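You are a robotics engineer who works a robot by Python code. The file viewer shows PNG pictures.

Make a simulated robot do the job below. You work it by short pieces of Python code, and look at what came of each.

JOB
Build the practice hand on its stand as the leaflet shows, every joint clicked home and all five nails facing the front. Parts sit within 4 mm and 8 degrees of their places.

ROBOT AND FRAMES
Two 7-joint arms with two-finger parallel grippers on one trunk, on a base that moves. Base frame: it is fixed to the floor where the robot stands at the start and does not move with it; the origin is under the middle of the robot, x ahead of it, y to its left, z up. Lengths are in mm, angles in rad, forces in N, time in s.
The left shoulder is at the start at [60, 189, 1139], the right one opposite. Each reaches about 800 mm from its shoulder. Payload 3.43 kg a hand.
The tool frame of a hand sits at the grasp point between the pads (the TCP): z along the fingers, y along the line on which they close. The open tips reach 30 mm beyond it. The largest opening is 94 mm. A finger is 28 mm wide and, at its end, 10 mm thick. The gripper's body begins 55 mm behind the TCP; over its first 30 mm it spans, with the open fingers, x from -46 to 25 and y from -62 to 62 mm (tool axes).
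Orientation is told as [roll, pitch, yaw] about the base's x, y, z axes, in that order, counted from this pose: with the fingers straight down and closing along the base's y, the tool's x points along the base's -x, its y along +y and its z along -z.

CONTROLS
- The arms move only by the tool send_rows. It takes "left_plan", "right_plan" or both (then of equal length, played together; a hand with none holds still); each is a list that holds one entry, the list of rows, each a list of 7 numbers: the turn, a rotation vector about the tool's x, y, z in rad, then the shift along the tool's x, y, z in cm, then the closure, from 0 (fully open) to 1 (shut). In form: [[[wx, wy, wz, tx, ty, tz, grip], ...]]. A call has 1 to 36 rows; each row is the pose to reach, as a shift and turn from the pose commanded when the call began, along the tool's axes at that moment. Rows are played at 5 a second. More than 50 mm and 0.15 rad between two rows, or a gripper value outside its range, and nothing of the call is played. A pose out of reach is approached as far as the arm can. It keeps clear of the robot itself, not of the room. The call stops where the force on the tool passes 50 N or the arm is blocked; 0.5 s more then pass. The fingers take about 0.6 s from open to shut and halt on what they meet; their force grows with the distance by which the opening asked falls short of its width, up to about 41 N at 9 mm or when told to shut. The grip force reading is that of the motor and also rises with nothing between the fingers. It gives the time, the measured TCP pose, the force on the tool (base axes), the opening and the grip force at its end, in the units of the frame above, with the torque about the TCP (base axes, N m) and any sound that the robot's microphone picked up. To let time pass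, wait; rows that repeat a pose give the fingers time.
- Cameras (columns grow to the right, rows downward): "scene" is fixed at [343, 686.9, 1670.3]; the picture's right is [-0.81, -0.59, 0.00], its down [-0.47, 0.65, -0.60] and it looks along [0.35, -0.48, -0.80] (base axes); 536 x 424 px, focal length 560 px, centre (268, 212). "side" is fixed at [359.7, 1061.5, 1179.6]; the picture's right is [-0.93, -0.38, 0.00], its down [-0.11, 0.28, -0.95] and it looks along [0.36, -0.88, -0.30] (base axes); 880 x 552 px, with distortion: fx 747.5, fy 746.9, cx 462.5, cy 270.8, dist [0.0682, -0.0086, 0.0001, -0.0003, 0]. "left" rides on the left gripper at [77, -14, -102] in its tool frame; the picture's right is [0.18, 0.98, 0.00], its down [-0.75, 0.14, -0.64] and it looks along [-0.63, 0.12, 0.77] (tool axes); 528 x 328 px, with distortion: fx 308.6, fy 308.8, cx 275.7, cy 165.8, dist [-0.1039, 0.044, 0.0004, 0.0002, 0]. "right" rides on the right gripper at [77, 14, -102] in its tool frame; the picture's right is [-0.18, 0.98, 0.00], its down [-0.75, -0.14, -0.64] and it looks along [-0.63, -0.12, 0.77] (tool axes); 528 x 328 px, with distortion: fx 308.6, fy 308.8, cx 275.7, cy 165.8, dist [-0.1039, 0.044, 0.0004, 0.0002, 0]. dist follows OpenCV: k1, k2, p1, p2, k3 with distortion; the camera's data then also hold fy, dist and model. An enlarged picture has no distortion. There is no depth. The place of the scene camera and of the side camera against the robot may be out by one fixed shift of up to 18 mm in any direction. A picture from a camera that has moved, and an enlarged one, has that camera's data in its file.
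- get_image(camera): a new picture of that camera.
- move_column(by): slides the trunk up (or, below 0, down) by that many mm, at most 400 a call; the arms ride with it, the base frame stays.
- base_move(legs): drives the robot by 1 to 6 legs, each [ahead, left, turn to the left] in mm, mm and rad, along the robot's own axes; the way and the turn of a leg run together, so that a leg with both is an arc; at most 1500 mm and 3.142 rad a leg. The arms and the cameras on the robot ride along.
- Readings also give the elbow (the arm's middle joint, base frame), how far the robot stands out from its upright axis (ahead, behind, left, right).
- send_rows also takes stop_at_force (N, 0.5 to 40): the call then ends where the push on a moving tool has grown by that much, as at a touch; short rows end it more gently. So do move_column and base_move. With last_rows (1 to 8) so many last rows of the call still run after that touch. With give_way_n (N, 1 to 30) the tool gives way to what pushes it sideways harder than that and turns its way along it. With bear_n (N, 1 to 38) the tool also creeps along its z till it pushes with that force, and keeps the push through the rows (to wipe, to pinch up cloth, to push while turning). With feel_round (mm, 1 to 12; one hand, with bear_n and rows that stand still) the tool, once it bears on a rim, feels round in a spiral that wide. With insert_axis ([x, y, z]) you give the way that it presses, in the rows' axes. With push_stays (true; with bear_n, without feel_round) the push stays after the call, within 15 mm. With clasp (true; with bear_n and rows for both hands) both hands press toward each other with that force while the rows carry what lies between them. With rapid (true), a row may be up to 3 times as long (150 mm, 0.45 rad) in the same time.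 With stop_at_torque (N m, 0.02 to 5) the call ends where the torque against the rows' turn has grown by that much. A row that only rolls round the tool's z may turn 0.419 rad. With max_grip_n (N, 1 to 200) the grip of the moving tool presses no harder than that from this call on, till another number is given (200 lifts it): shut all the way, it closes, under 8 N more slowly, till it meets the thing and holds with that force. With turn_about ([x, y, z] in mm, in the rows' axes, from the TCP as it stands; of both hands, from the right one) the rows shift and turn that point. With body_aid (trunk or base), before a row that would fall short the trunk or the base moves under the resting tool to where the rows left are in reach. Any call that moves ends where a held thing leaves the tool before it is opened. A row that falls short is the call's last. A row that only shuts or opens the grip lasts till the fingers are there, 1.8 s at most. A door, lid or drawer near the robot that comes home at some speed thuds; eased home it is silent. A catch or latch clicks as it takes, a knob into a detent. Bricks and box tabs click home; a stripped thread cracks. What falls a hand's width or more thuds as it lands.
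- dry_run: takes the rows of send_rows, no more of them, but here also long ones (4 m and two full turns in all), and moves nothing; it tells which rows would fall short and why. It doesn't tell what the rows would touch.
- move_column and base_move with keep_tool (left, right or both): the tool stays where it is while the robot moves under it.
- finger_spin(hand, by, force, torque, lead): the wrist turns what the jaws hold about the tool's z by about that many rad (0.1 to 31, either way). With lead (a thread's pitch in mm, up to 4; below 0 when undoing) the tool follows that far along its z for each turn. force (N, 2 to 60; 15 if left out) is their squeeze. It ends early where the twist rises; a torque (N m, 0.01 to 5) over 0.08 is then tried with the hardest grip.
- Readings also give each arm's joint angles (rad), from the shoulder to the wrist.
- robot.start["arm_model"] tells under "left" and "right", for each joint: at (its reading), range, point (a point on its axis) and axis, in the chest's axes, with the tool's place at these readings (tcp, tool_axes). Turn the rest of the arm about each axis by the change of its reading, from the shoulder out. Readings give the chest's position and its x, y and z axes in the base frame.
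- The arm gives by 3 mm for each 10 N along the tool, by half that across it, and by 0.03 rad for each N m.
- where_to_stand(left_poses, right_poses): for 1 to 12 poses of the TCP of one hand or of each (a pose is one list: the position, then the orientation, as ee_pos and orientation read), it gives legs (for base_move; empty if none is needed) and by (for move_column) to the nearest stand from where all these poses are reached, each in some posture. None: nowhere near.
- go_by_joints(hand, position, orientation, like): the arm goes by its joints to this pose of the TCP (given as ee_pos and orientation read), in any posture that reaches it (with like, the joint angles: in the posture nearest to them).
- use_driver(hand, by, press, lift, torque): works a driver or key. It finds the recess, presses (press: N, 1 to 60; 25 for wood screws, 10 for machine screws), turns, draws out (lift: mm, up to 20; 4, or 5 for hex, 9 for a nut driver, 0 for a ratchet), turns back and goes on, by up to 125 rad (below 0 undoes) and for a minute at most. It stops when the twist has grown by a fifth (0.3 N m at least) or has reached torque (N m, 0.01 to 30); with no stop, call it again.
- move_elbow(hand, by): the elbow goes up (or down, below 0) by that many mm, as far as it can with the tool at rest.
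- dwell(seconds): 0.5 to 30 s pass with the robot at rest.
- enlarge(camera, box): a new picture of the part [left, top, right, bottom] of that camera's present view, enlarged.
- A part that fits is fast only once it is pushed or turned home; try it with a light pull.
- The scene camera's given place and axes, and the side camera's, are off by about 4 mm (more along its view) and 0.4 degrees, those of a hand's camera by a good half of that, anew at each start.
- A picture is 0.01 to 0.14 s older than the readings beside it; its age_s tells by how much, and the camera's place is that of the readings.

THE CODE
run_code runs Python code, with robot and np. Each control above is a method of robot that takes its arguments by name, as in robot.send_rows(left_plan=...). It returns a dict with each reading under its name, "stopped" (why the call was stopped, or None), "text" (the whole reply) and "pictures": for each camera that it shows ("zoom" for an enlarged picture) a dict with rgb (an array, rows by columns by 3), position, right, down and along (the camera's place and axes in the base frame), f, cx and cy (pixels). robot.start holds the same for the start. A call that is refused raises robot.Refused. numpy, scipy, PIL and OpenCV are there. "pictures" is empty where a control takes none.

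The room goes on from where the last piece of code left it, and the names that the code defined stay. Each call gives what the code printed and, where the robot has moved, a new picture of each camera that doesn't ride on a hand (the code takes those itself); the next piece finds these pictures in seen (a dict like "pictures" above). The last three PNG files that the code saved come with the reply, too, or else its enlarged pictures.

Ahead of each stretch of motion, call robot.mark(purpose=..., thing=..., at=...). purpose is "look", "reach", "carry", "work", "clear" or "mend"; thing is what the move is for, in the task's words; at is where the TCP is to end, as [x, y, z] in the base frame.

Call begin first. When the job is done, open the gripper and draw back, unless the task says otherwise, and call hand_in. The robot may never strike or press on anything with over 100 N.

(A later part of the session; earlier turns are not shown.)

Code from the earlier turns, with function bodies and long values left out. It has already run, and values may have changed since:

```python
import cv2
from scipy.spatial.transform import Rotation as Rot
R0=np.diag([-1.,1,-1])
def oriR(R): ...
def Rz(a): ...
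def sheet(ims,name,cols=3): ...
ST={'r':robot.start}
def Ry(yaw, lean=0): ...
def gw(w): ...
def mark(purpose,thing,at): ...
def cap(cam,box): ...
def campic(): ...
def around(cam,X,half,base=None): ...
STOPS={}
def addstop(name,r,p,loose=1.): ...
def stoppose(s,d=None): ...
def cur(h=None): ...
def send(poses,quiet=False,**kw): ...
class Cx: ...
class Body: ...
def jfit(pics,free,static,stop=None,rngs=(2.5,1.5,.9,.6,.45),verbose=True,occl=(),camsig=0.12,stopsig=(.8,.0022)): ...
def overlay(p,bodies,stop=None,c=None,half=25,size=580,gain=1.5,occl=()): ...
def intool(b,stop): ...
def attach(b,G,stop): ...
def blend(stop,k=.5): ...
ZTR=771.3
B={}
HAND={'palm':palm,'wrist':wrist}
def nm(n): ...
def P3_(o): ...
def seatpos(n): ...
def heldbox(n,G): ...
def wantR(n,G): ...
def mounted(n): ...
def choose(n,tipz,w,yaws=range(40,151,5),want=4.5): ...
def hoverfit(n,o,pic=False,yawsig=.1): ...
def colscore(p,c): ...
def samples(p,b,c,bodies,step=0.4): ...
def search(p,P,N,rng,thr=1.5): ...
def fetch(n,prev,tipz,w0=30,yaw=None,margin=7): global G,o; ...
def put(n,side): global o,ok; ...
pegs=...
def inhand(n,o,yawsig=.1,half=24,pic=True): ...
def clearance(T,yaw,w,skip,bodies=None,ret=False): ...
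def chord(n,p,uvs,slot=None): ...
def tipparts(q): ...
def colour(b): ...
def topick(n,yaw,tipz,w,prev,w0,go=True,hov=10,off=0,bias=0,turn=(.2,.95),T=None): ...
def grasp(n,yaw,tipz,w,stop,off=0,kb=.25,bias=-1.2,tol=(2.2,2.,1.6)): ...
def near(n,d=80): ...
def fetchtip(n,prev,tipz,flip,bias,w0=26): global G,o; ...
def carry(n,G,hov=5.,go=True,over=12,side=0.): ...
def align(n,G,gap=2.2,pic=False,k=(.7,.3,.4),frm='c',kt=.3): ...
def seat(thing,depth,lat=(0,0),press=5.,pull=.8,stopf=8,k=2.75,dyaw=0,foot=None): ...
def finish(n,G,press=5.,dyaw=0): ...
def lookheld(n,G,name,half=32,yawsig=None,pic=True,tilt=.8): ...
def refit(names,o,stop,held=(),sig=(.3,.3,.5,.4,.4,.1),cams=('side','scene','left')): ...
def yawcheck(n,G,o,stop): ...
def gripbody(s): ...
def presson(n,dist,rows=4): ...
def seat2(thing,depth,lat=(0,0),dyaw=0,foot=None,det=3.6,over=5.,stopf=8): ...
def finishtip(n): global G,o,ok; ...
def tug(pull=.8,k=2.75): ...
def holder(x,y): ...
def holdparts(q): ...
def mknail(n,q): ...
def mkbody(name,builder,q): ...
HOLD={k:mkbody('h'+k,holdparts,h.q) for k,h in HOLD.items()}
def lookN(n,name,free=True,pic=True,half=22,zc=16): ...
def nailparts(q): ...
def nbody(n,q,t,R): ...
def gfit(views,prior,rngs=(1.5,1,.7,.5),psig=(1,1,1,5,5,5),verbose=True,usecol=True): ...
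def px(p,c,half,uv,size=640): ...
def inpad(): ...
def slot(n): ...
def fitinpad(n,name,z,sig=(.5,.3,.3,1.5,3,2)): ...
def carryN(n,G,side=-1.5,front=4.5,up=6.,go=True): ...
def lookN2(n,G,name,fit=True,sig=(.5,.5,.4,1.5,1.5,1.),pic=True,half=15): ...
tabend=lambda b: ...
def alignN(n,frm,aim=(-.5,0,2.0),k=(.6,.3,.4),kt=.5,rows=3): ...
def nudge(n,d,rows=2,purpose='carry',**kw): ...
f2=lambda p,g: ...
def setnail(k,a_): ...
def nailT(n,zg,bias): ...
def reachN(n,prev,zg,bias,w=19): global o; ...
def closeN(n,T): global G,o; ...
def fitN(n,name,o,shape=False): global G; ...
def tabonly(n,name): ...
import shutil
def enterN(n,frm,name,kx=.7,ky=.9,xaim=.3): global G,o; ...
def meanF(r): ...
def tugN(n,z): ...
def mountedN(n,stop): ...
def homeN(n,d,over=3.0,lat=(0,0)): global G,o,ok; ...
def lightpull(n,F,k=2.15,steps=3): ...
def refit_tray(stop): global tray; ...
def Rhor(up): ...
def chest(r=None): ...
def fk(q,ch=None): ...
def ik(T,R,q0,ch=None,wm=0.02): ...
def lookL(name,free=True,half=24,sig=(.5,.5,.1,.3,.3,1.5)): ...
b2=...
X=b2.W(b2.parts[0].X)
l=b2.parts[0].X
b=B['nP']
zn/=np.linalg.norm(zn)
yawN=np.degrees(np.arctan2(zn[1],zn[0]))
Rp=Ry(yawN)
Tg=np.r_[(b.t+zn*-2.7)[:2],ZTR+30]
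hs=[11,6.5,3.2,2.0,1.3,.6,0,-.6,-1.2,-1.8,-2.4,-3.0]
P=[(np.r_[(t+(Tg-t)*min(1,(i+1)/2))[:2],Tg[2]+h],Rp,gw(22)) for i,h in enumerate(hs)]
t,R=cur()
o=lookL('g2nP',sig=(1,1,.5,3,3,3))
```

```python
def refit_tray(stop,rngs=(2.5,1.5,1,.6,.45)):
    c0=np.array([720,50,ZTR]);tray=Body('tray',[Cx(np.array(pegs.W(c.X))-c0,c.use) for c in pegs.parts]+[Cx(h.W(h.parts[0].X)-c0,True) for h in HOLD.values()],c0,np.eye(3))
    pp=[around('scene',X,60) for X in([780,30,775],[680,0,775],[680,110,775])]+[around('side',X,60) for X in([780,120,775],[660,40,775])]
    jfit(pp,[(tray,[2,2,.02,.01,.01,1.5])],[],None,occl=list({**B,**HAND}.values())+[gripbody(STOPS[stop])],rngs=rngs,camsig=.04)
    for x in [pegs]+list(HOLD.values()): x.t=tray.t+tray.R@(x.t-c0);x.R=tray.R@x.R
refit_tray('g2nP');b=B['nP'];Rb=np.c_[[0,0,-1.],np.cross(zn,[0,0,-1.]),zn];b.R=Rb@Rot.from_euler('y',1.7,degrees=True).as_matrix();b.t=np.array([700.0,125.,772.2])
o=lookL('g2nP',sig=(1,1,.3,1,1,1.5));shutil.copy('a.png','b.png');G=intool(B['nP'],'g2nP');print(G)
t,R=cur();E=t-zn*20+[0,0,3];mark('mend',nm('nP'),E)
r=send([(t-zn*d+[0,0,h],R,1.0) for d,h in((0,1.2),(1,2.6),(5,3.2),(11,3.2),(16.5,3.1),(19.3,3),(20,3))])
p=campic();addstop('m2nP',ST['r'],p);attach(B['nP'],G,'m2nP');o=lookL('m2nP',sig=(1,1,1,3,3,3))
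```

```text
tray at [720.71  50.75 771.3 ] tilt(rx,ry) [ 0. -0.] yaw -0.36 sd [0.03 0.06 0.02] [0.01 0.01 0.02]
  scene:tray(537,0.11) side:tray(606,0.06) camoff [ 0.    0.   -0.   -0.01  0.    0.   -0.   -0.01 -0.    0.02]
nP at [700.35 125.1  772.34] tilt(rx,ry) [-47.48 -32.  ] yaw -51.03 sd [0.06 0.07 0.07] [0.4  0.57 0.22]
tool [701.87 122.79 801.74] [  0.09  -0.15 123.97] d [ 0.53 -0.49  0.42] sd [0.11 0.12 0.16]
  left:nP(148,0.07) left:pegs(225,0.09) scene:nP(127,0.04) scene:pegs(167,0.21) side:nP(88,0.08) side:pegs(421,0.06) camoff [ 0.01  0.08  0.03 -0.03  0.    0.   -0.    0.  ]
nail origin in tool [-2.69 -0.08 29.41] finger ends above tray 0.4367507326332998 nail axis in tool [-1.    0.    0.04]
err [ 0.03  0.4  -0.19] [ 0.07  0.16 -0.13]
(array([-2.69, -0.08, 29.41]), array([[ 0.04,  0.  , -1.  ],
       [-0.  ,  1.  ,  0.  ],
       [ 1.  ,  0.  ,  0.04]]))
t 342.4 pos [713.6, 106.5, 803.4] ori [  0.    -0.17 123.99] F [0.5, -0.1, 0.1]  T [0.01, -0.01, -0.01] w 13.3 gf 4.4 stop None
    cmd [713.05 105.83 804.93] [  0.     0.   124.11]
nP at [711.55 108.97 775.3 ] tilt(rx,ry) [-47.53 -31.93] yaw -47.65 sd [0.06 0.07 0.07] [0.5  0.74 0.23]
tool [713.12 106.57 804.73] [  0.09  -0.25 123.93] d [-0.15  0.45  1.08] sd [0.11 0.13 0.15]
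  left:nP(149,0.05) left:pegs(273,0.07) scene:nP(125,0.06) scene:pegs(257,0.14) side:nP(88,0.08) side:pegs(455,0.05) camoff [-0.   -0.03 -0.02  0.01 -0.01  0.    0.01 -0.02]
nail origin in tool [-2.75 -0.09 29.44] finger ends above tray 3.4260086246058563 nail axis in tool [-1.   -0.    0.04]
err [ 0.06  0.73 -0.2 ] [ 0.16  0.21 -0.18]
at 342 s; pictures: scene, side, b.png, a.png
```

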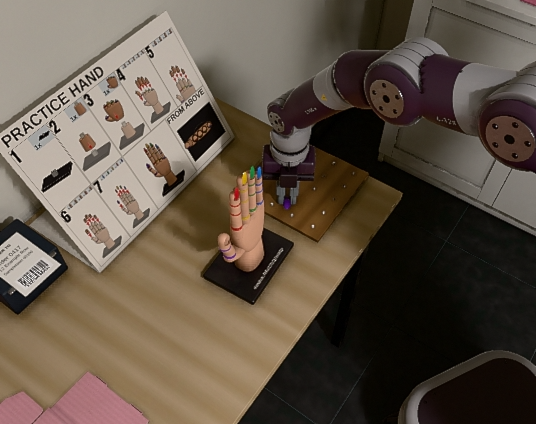

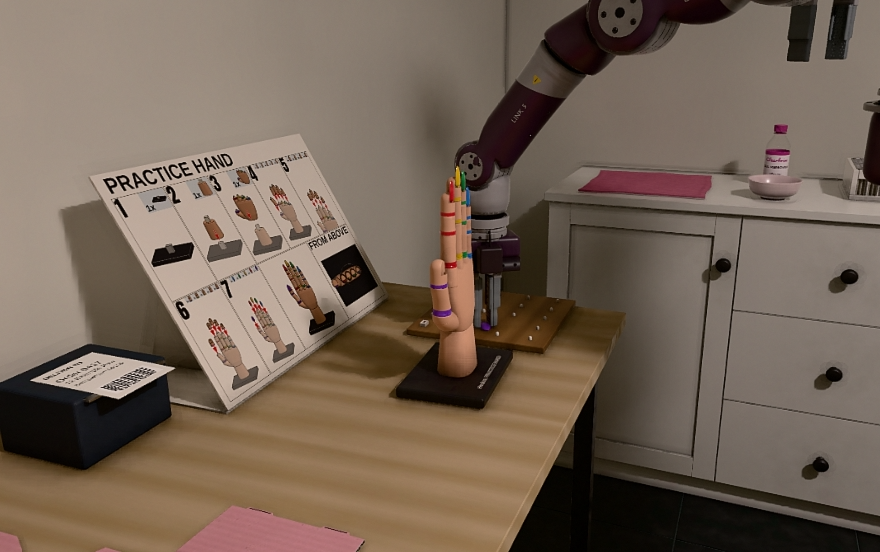

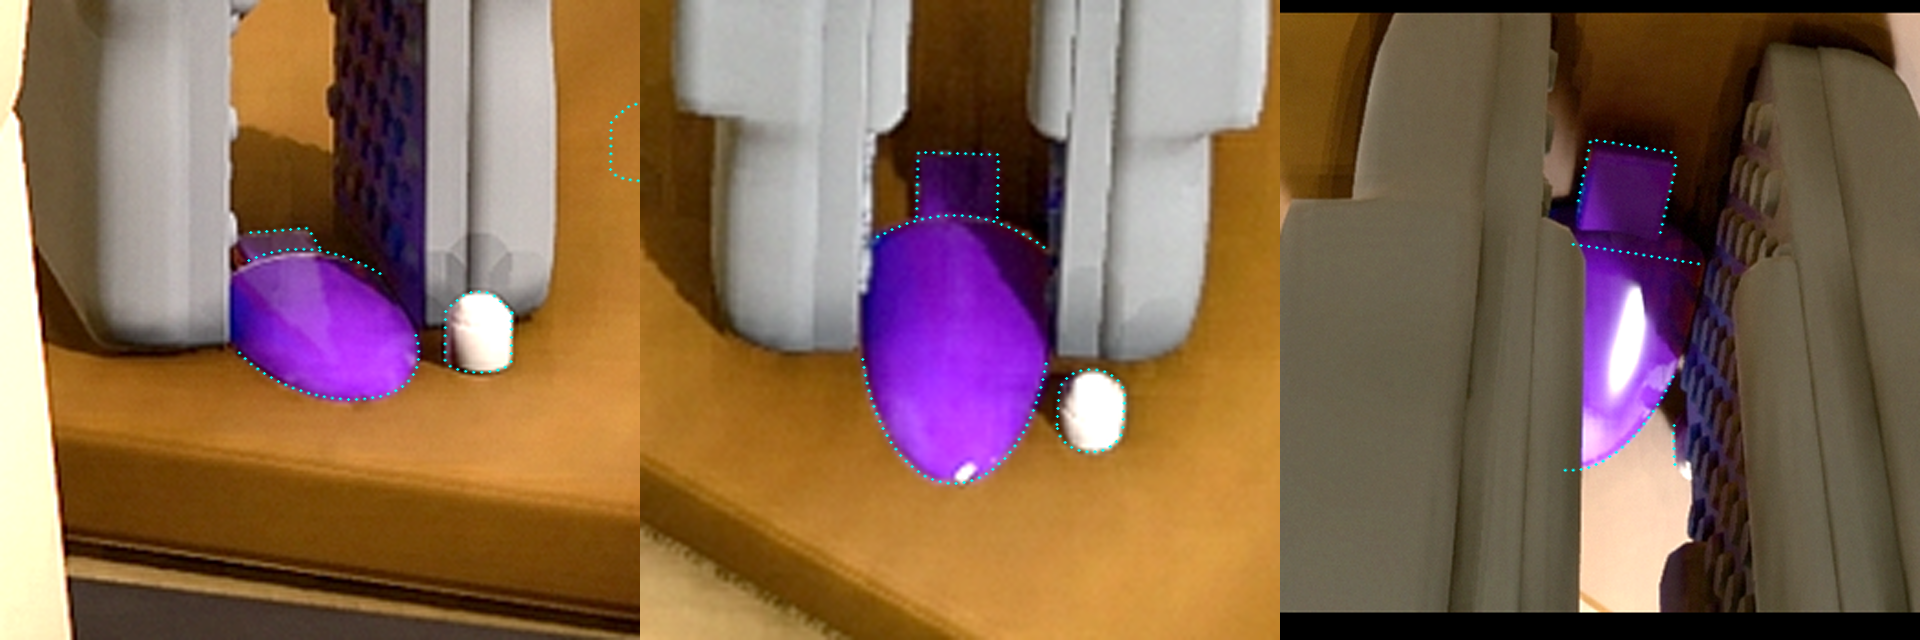

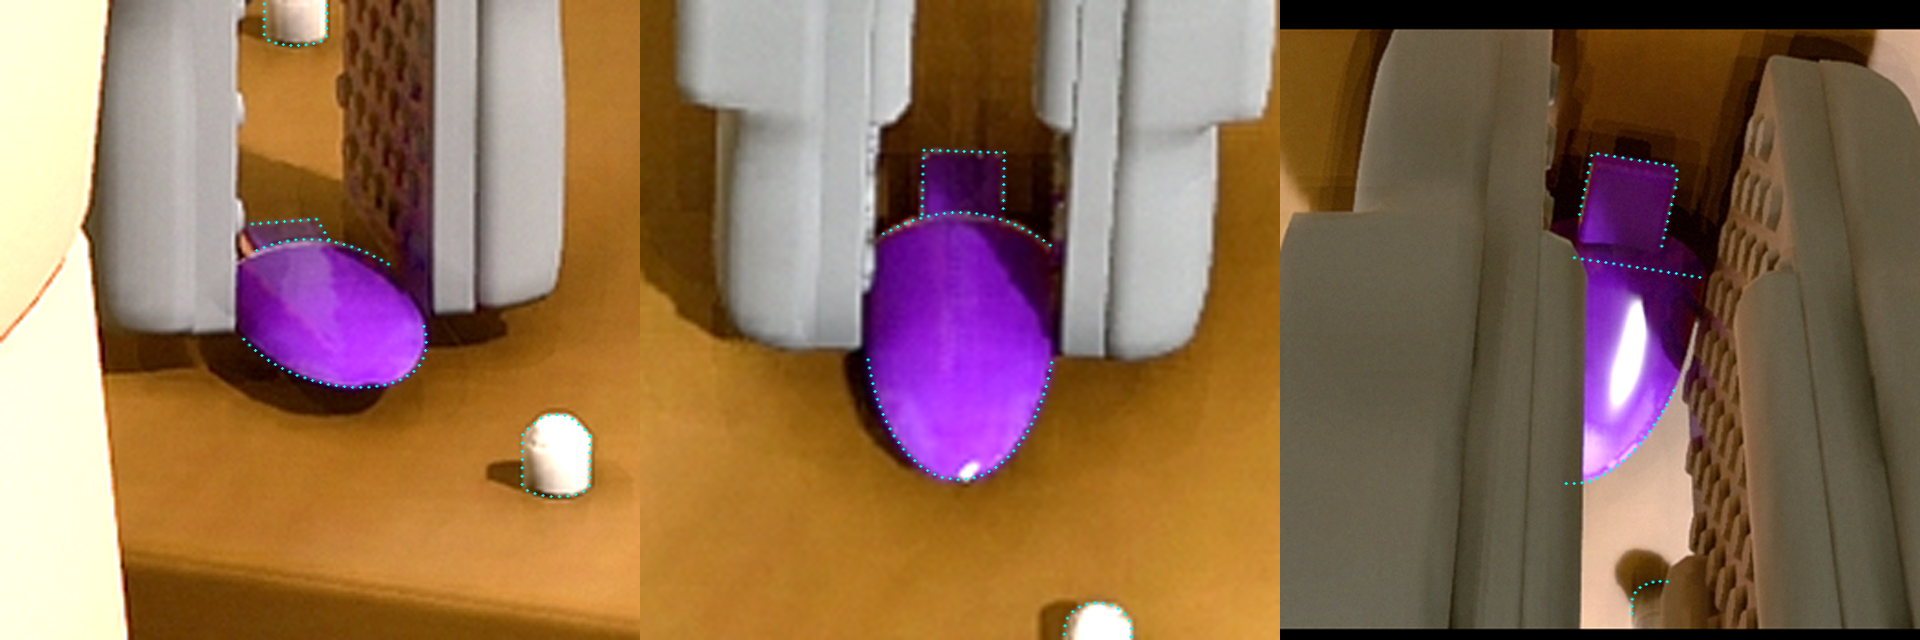

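```python
t,R=cur();mark('mend',nm('nP'),t+zn*17-[0,0,3])
P=[(t-[0,0,1.5],R,1.0),(t-[0,0,2.7],R,1.0),(t-[0,0,2.7],R,gw(21))];r=send(P)
t,R=cur();P=[(t+zn*d+[0,0,h],R,gw(21)) for d,h in((1.5,1.0),(6,1.4),(12,1.4),(16,1.2),(17,.8))];r=send(P)
b=B['nP'];b.t[2]=772.2;o=lookL('r2nP',sig=(1,1,.2,1,1,3))
l=(np.array([pegs.W(c.X).mean(0) for c in pegs.parts])-stoppose(STOPS['r2nP'])[0])@stoppose(STOPS['r2nP'])[1];print(np.round(l[np.argsort(np.linalg.norm(l,axis=1))[:4]],1))
```

```text
t 343.5 pos [712.8, 107.0, 800.9] ori [  0.     0.29 123.99] F [-1.0, -0.7, -0.1]  T [0.06, 0.02, -0.02] w 20.8 gf 0.0 stop None
    cmd [713.05 105.83 802.23] [  0.     0.   124.11]
t 344.7 pos [703.1, 120.8, 802.0] ori [  0.     0.46 124.05] F [-0.1, 0.1, -0.3]  T [0.01, -0.01, -0.02] w 20.8 gf 0.1 stop None
    cmd [703.52 119.91 803.03] [  0.     0.   124.11]
nP at [712.38 108.13 772.31] tilt(rx,ry) [-47.4 -32.1] yaw -34.54 sd [0.06 0.06 0.07] [0.38 0.56 0.19]
tool [703.56 119.94 802.59] [  0.1    0.31 123.96] d [ 0.45 -0.81  0.79] sd [0.11 0.12 0.15]
  left:nP(320,0.08) left:pegs(256,0.09) scene:nP(169,0.09) scene:pegs(217,0.18) side:nP(77,0.06) side:pegs(430,0.05) camoff [ 0.   -0.02 -0.01 -0.02  0.01 -0.03 -0.01  0.02]
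nail origin in tool [14.56 -0.78 30.35] finger ends above tray 1.286733476136419 nail axis in tool [-1.    0.    0.04]
err [ 0.03  0.03 -0.44] [-0.31 -0.09 -0.14]
[[-23.3   9.9  28. ]
 [  2.5 -30.6  28. ]
 [ 11.4  31.8  28.2]
 [ 37.1  -8.7  28.3]]
at 345 s; pictures: scene, side, a.png
```

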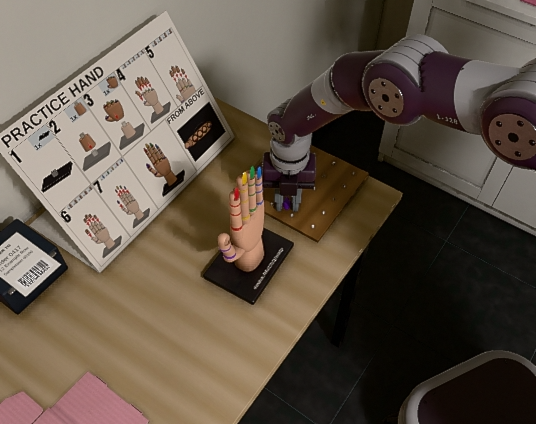

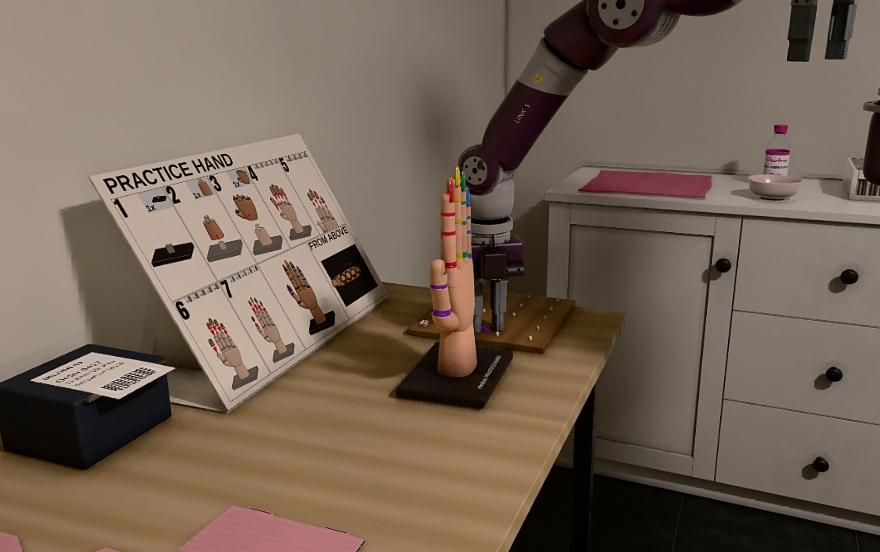

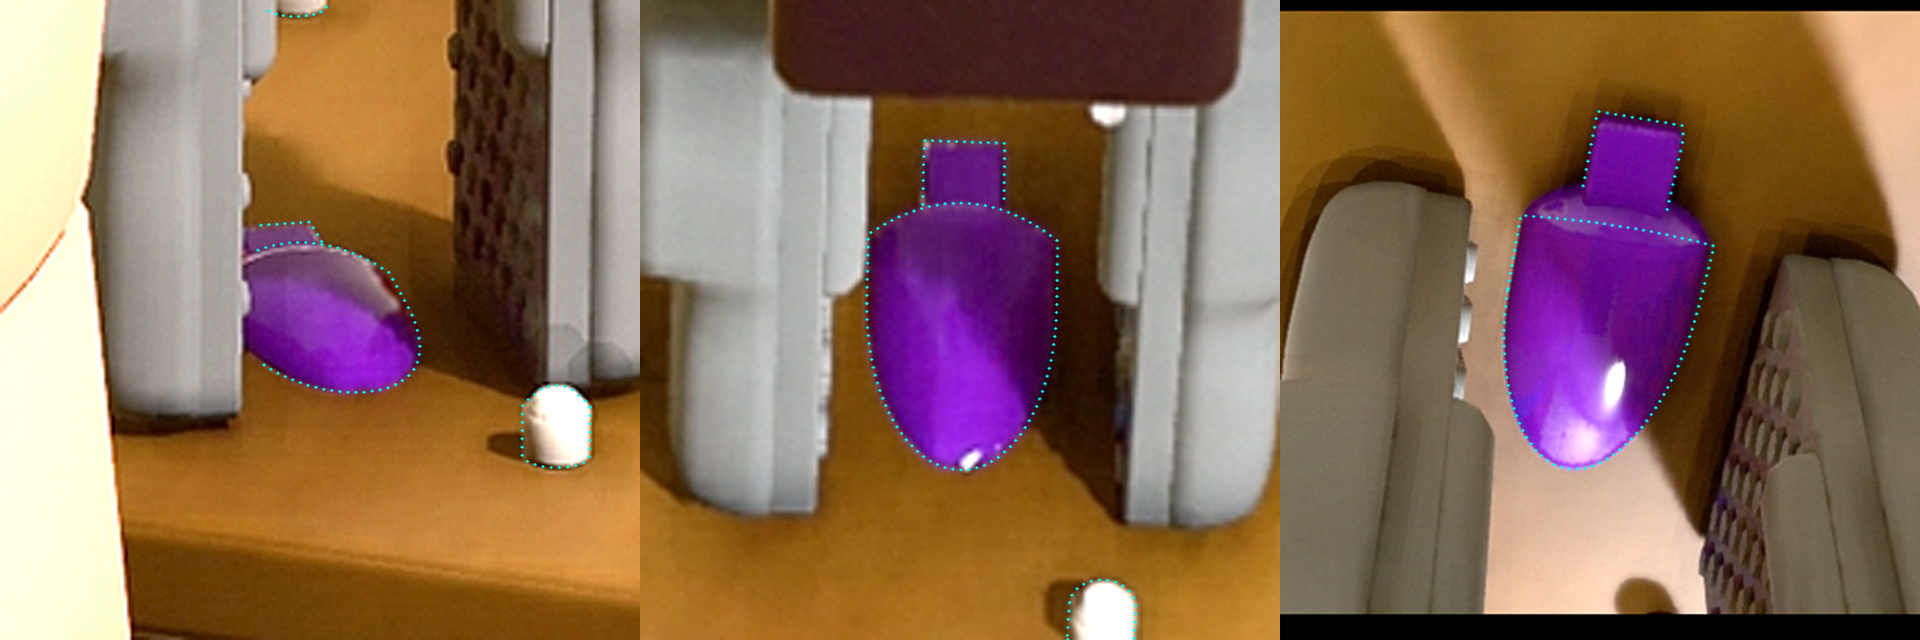

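```python
print(B['nP'].q,B['nP'].t,B['nP'].R,ZTR)
print(slot('nP'),HAND['tP'].q)
o=lookL('r3nP',free=False)
```

```text
{'L': np.float64(22.846511112927214), 'W': np.float64(7.102299328635869), 'w0': 0.93, 'z2': np.float64(7.597721134795257), 'pw': np.float64(1.9292813162640623), 'xf': 2.6, 'sag': 2.2, 'bend': np.float64(2.1583232121168674), 'th': 0.7, 'tt': np.float64(0.9867123485748366), 'tw': np.float64(3.008888225338274), 'tl': 6.4, 'tu': 3.0, 'cut': 0.3} [712.38 108.13 772.31] [[ 0.04 -0.83 -0.56]
 [-0.02 -0.56  0.83]
 [-1.   -0.02 -0.04]] 771.3
(array([676.77, 330.84, 921.08]), array([[ 0.99, -0.13,  0.  ],
       [ 0.13,  0.99,  0.  ],
       [ 0.  ,  0.  ,  1.  ]])) {'x': np.float64(742.5119540975209), 'y': np.float64(-5.494204310560289), 'z': 771.35, 'yaw': np.float64(-64.68426099892574), 'rb': np.float64(10.127604003224729), 'hb': 4, 'r0': np.float64(9.816187581878891), 'r': np.float64(9.821947782396382), 'L': np.float64(31.156605677415023), 'hd': np.float64(9.876501206767621), 'zl': np.float64(15.216901638045936), 'dc': np.float64(5.303047617226319), 'st': 2.3, 'sw': 3.3}
tool [703.56 119.91 802.62] [  0.11   0.32 123.94] d [ 0.46 -0.84  0.82] sd [0.1  0.11 0.15]
  left:nP(319,0.09) left:pegs(261,0.12) scene:nP(167,0.07) scene:pegs(215,0.15) side:nP(75,0.08) side:pegs(433,0.05) camoff [ 0.02 -0.02 -0.02 -0.06  0.01 -0.02 -0.02  0.01]
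nail origin in tool [14.52 -0.8  30.39] finger ends above tray 1.3174222661655222 nail axis in tool [-1.    0.    0.04]
err [ 0.04  0.   -0.41] [-0.33 -0.09 -0.16]
at 345 s; pictures: a.png
```

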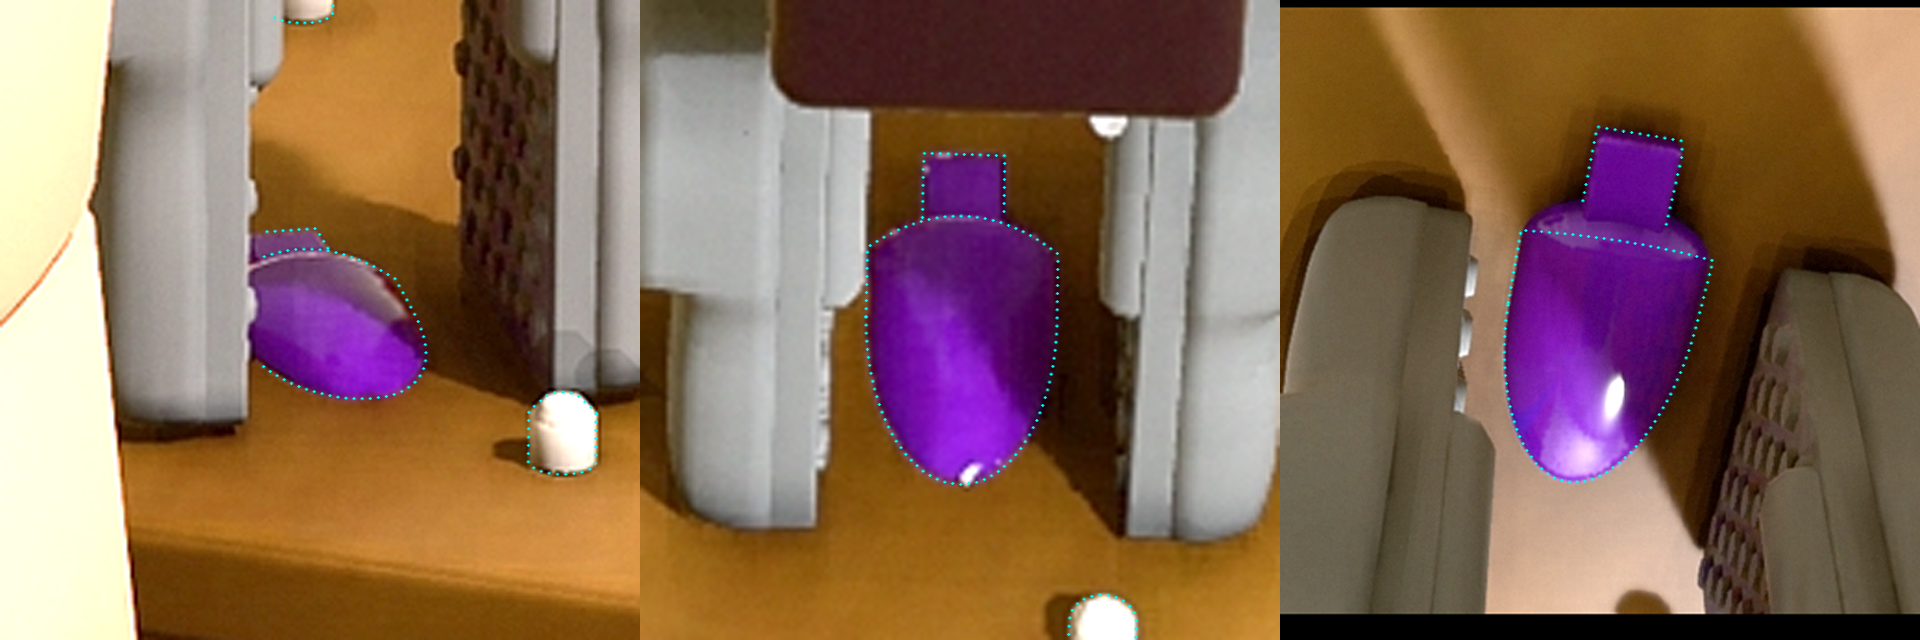

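```python
t,R=cur();mark('mend',nm('nP'),t+R@[0,-.8,1.0])
r=send([(t+R@np.array(d,float),R,ST['g']) for d in((0,-.6,.2),(0,-.8,.6),(0,-.8,1.0),(0,-.8,1.3))],stop_at_force=2)
o=lookL('r4nP',free=False)
```

```text
t 345.7 pos [703.1, 120.7, 801.2] ori [  0.11   0.17 124.05] F [0.3, 0.5, 0.3]  T [-0.01, -0.04, -0.01] w 20.8 gf 0.1 stop None
    cmd [704.18 120.36 801.73] [  0.     0.   124.11]
tool [703.98 120.55 801.95] [  0.16   0.17 123.92] d [ 0.44 -0.19  0.35] sd [0.1  0.11 0.15]
  left:nP(319,0.09) left:pegs(245,0.09) scene:nP(167,0.08) scene:pegs(218,0.13) side:nP(80,0.11) side:pegs(445,0.05) camoff [ 0.02  0.05 -0.   -0.02  0.02 -0.01 -0.02  0.  ]
nail origin in tool [14.9  -0.12 29.68] finger ends above tray 0.6478624669700821 nail axis in tool [-1.    0.    0.04]
err [-0.2   0.19  0.22] [-0.23  0.04 -0.19]
at 346 s; pictures: scene, side, a.png
```

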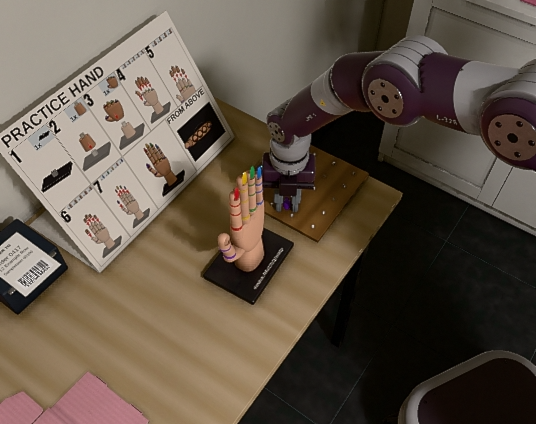

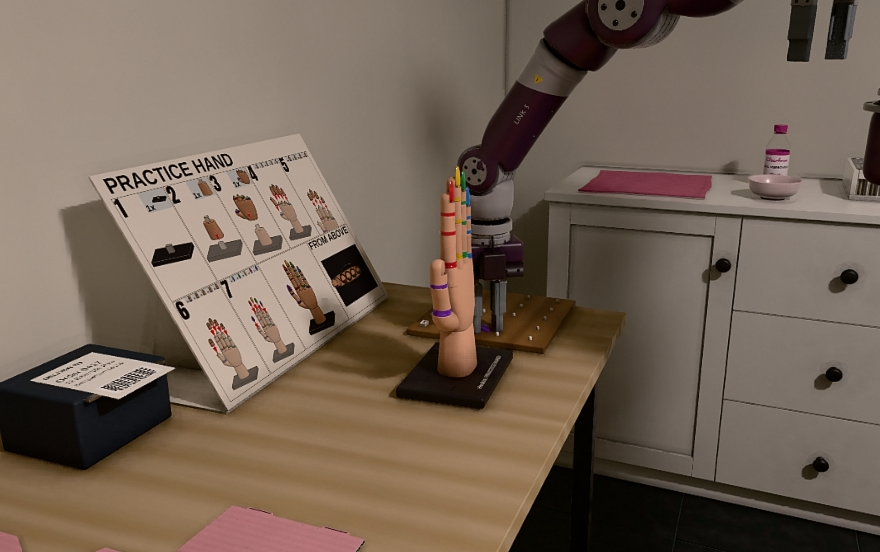

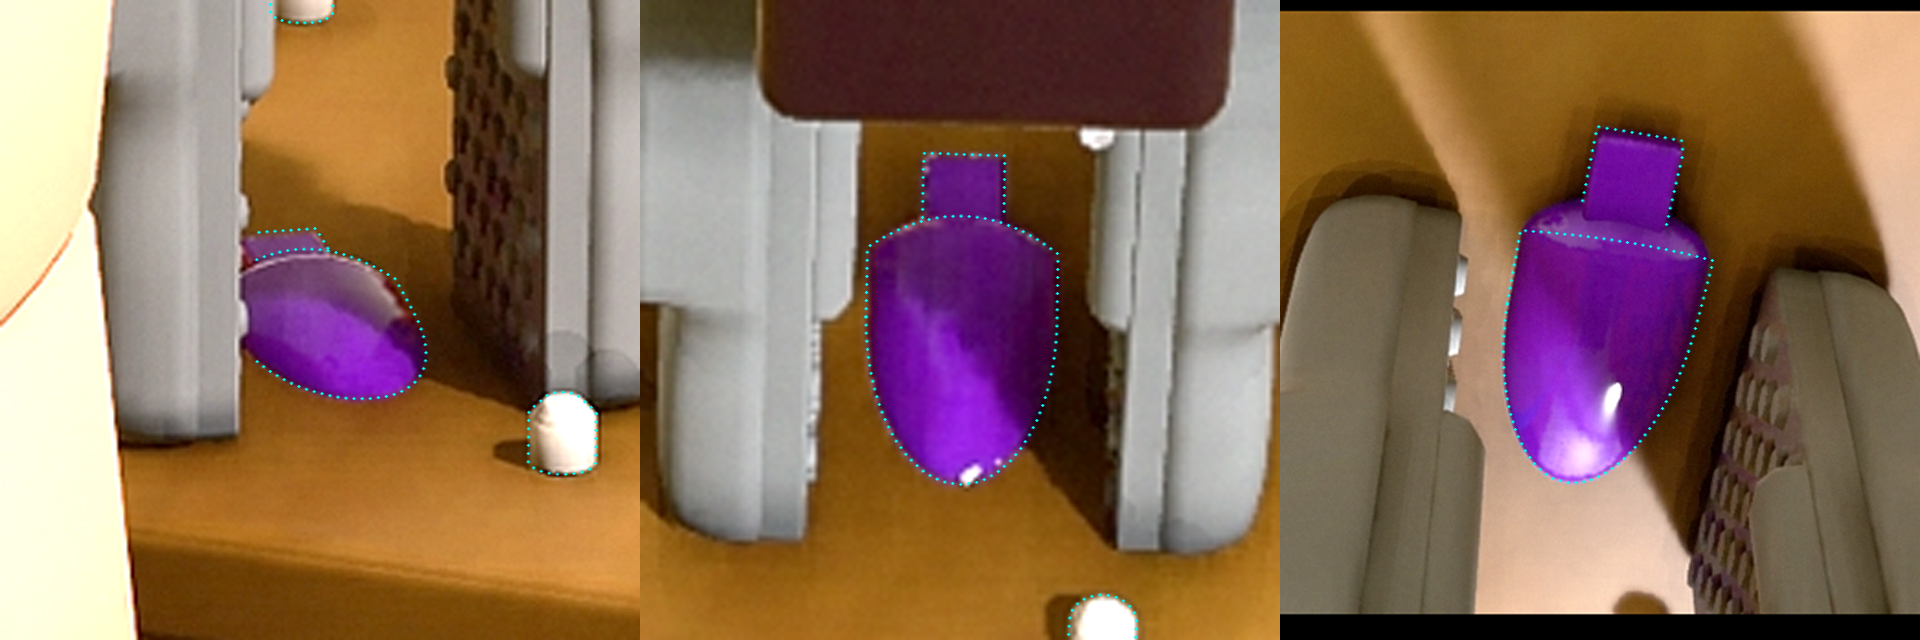

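```python
t,R=cur();t=t+[0,0,-.25];mark('mend',nm('nP'),t)
r=send([(t,R,gw(18))]+[(t,R,1.0)]*3,max_grip_n=5)
print(meanF(r))
refit_tray('r4nP')
o=lookL('g4nP')
```

```text
t 347.4 pos [703.6, 120.8, 804.3] ori [ -0.29   0.06 123.99] F [-0.1, 0.9, 9.7] [-0.67, -0.01, 6.25] T [-0.06, -0.02, -0.02] w 0.0 gf 26.8 stop None
    cmd [704.18 120.36 801.48] [  0.     0.   124.11]
[-0.67, -0.01, 6.25]
tray at [720.15  49.95 771.3 ] tilt(rx,ry) [ 0. -0.] yaw -0.05 sd [0.03 0.06 0.02] [0.01 0.01 0.02]
  scene:tray(541,0.12) side:tray(620,0.06) camoff [ 0.    0.   -0.01  0.   -0.    0.   -0.   -0.02  0.    0.  ]
nP at [714.36 108.03 772.28] tilt(rx,ry) [-45.89 -34.22] yaw -32.20 sd [0.1 0.1 0.1] [0.3  0.3  0.85]
tool [704.71 120.8  804.89] [ -0.21   0.07 123.9 ] d [ 0.69 -0.51  0.99] sd [0.11 0.13 0.17]
  left:nP(129,0.11) left:pegs(263,0.08) scene:pegs(226,0.17) side:pegs(460,0.05) camoff [ 0.04  0.02 -0.02  0.    0.   -0.    0.    0.  ]
nail origin in tool [15.94 -0.77 32.63] finger ends above tray 3.5917498478747802 nail axis in tool [-1.    0.05  0.04]
err [0.53 0.44 3.41] [ 0.06 -0.22 -0.21]
at 347 s; pictures: scene, side, a.png
```

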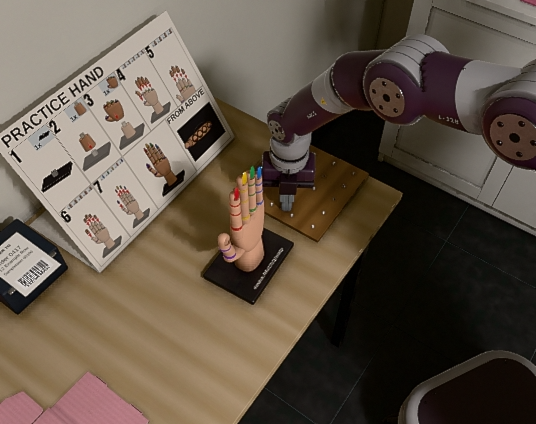

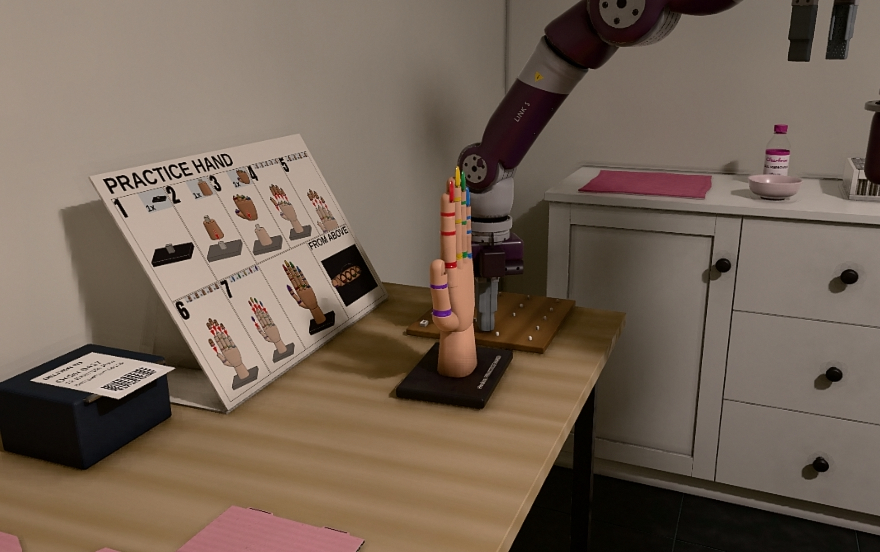

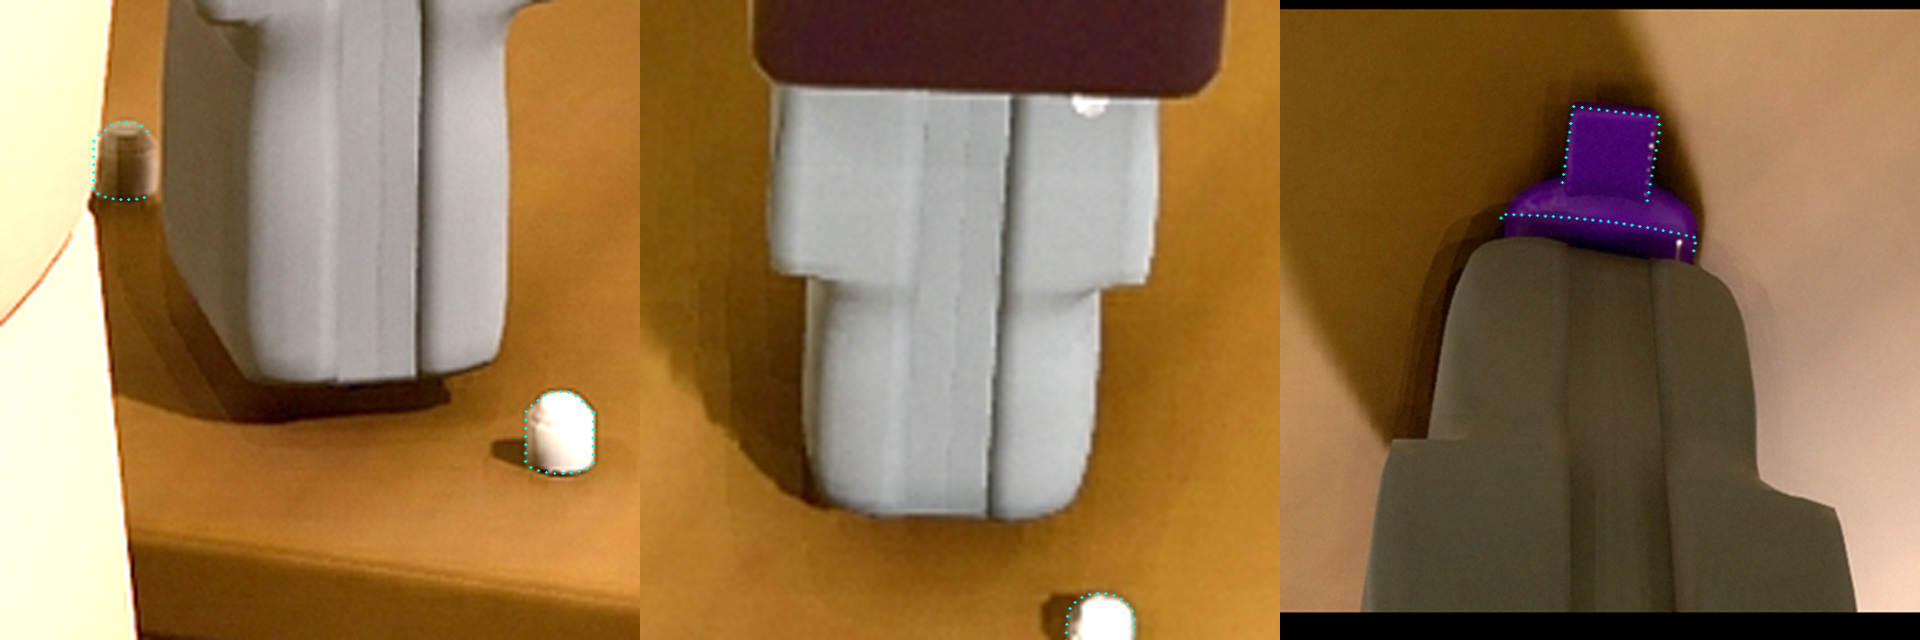

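```python
print(G)
for k,s in STOPS.items():
    if 'nP' in k: t_,R_=stoppose(s);print(k,t_,np.degrees(oriR(R_)),s['w'],'raw',s['t'])
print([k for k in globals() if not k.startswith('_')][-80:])
print(ST['r']['text'])
```

```text
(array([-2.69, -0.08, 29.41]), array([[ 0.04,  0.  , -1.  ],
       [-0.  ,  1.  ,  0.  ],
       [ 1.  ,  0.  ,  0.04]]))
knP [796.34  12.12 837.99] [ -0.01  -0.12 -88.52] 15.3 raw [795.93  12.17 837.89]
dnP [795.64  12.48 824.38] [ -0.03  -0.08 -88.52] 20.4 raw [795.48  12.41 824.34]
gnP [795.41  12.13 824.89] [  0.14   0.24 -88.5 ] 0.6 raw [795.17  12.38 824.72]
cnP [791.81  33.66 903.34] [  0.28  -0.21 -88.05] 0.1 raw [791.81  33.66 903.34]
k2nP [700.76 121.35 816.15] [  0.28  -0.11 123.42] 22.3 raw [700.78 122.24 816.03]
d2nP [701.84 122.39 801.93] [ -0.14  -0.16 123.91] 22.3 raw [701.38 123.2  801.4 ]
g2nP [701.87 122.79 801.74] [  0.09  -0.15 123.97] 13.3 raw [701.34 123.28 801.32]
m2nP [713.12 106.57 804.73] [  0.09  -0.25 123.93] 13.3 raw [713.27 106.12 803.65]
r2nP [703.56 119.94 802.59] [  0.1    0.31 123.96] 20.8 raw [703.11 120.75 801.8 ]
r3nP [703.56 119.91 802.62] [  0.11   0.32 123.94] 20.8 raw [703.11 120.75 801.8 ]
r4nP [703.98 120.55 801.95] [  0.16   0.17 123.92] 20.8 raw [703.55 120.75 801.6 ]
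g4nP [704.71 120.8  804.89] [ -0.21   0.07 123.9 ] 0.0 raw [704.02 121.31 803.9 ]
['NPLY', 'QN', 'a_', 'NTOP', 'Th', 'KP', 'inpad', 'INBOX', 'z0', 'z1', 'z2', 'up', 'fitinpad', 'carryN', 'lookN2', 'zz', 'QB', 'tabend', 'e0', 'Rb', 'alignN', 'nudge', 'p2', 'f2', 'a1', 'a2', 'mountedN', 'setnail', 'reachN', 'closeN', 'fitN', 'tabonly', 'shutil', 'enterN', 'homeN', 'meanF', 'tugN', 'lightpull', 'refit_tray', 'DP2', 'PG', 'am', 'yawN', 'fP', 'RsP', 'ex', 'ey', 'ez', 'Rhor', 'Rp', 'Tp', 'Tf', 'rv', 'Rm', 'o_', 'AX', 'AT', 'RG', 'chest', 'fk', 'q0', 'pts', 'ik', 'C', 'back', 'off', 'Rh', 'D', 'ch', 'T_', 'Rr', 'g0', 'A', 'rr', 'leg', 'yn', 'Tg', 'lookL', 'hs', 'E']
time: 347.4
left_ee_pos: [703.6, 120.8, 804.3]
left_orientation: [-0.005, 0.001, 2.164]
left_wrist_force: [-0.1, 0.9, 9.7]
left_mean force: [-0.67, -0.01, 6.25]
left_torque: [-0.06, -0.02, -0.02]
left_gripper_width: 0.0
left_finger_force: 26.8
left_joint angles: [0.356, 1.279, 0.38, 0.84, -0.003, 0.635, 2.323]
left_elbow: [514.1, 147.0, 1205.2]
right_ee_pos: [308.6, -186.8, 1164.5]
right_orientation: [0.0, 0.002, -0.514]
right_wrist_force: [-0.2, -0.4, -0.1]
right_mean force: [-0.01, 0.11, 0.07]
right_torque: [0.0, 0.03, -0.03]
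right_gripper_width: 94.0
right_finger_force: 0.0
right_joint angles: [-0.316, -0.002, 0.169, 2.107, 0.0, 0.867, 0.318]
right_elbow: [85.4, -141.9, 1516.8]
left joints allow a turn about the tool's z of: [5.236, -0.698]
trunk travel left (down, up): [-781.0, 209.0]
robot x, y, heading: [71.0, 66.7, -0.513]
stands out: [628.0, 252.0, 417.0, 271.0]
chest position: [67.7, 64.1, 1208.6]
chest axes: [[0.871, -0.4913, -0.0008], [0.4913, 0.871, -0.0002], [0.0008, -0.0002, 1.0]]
at 347 s; pictures: none, as the robot has not moved
```

```python
p=cap('side',[740,0,880,92])
im=np.clip(np.asarray(p['rgb']).astype(float)*1.8,0,255).astype(np.uint8)
r_=robot.get_image(camera='right');im2=r_['pictures']['right']['rgb']
im2=cv2.resize(np.clip(np.asarray(im2).astype(float)*1.5,0,255).astype(np.uint8),None,fx=1.7,fy=1.7,interpolation=cv2.INTER_CUBIC)
sheet([im,im2],'a.png',2)
```

```text
at 347 s; pictures: a.png
```

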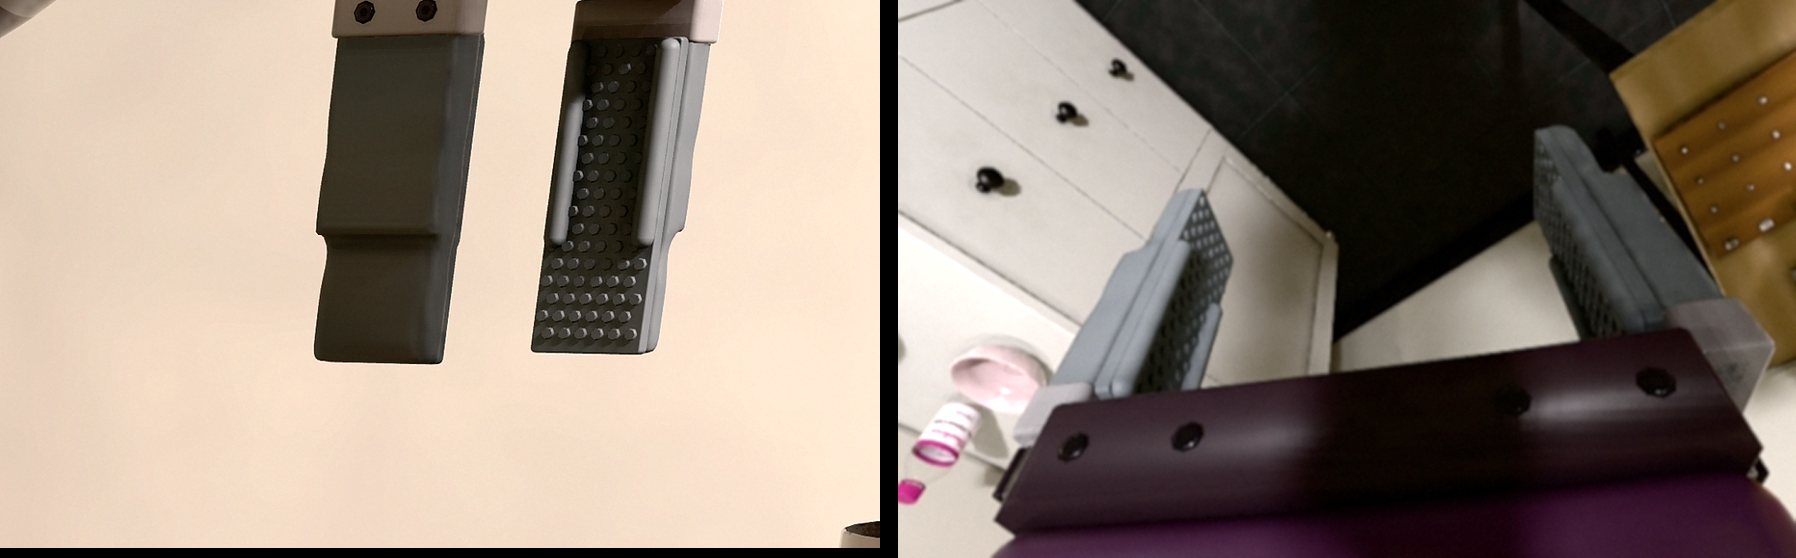

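```python
t,R=cur();b=B['nP']
PGS=np.array([pegs.W(c.X).mean(0) for c in pegs.parts])
Rq=Ry(125.3)@Rot.from_euler('y',0).as_matrix()
Rq=Rz(np.radians(125.3))@Rot.from_euler('y',np.radians(-.5)).as_matrix()@R0
Tq=b.t-Rq@np.array([12.8,0,30]);Tq[2]=806.3
l=(PGS-Tq)@Rq;print('pegs in tool',l[np.linalg.norm(l[:,:2],axis=1)<45]);print(Tq,np.degrees(oriR(Rq)))
```

```text
pegs in tool [[  7.74  33.92  31.74]
 [-26.36  11.17  32.03]
 [ 34.47  -5.93  31.49]
 [  0.37 -28.68  31.79]]
[707.11 118.26 806.3 ] [  0.   -0.5 125.3]
at 347 s; pictures: none, as the robot has not moved
```

```python
t,R=cur();mark('mend',nm('nP'),Tq-[0,0,2.3])
u=np.array([t[0],t[1],806.5])
r=send([(t+[0,0,3.],R,1.0),(u,R,1.0),(u*.5+Tq*.5,Rq,gw(12)),(Tq,Rq,gw(21)),(Tq-[0,0,1.2],Rq,gw(21)),(Tq-[0,0,2.3],Rq,gw(21))],max_grip_n=5)
o=lookL('r5nP',sig=(1,1,.1,.3,.3,3))
```

```text
t 348.0 pos [703.4, 121.0, 804.4] ori [ -0.23  -0.06 123.87] F [0.3, -0.6, 0.4]  T [0.0, -0.03, 0.01] w 0.0 gf 26.7 stop stopped in row 2 (left hand): the held thing left the tool; the commanded pose is now the measured one
    ['stopped in row 2 (left hand): the held thing left the tool; the commanded pose is now the measured one']
    cmd [703.4 121.  804.4] [  0.     0.   124.11]
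nP at [714.18 108.06 772.29] tilt(rx,ry) [-45.01 -35.38] yaw -30.70 sd [0.09 0.09 0.09] [0.29 0.29 0.78]
tool [704.58 120.83 805.11] [ -0.21  -0.13 123.89] d [ 0.95 -0.19  0.44] sd [0.11 0.13 0.17]
  left:nP(132,0.08) left:pegs(273,0.07) scene:pegs(226,0.18) side:nP(4,0.09) side:pegs(448,0.06) camoff [ 0.03  0.01 -0.01  0.02  0.02 -0.03 -0.01  0.04]
nail origin in tool [16.03 -0.73 32.78] finger ends above tray 3.8065387220968887 nail axis in tool [-1.    0.07  0.04]
err [ 1.18 -0.17  0.71] [ 0.22 -0.11 -0.21]
at 348 s; pictures: scene, side, a.png
```

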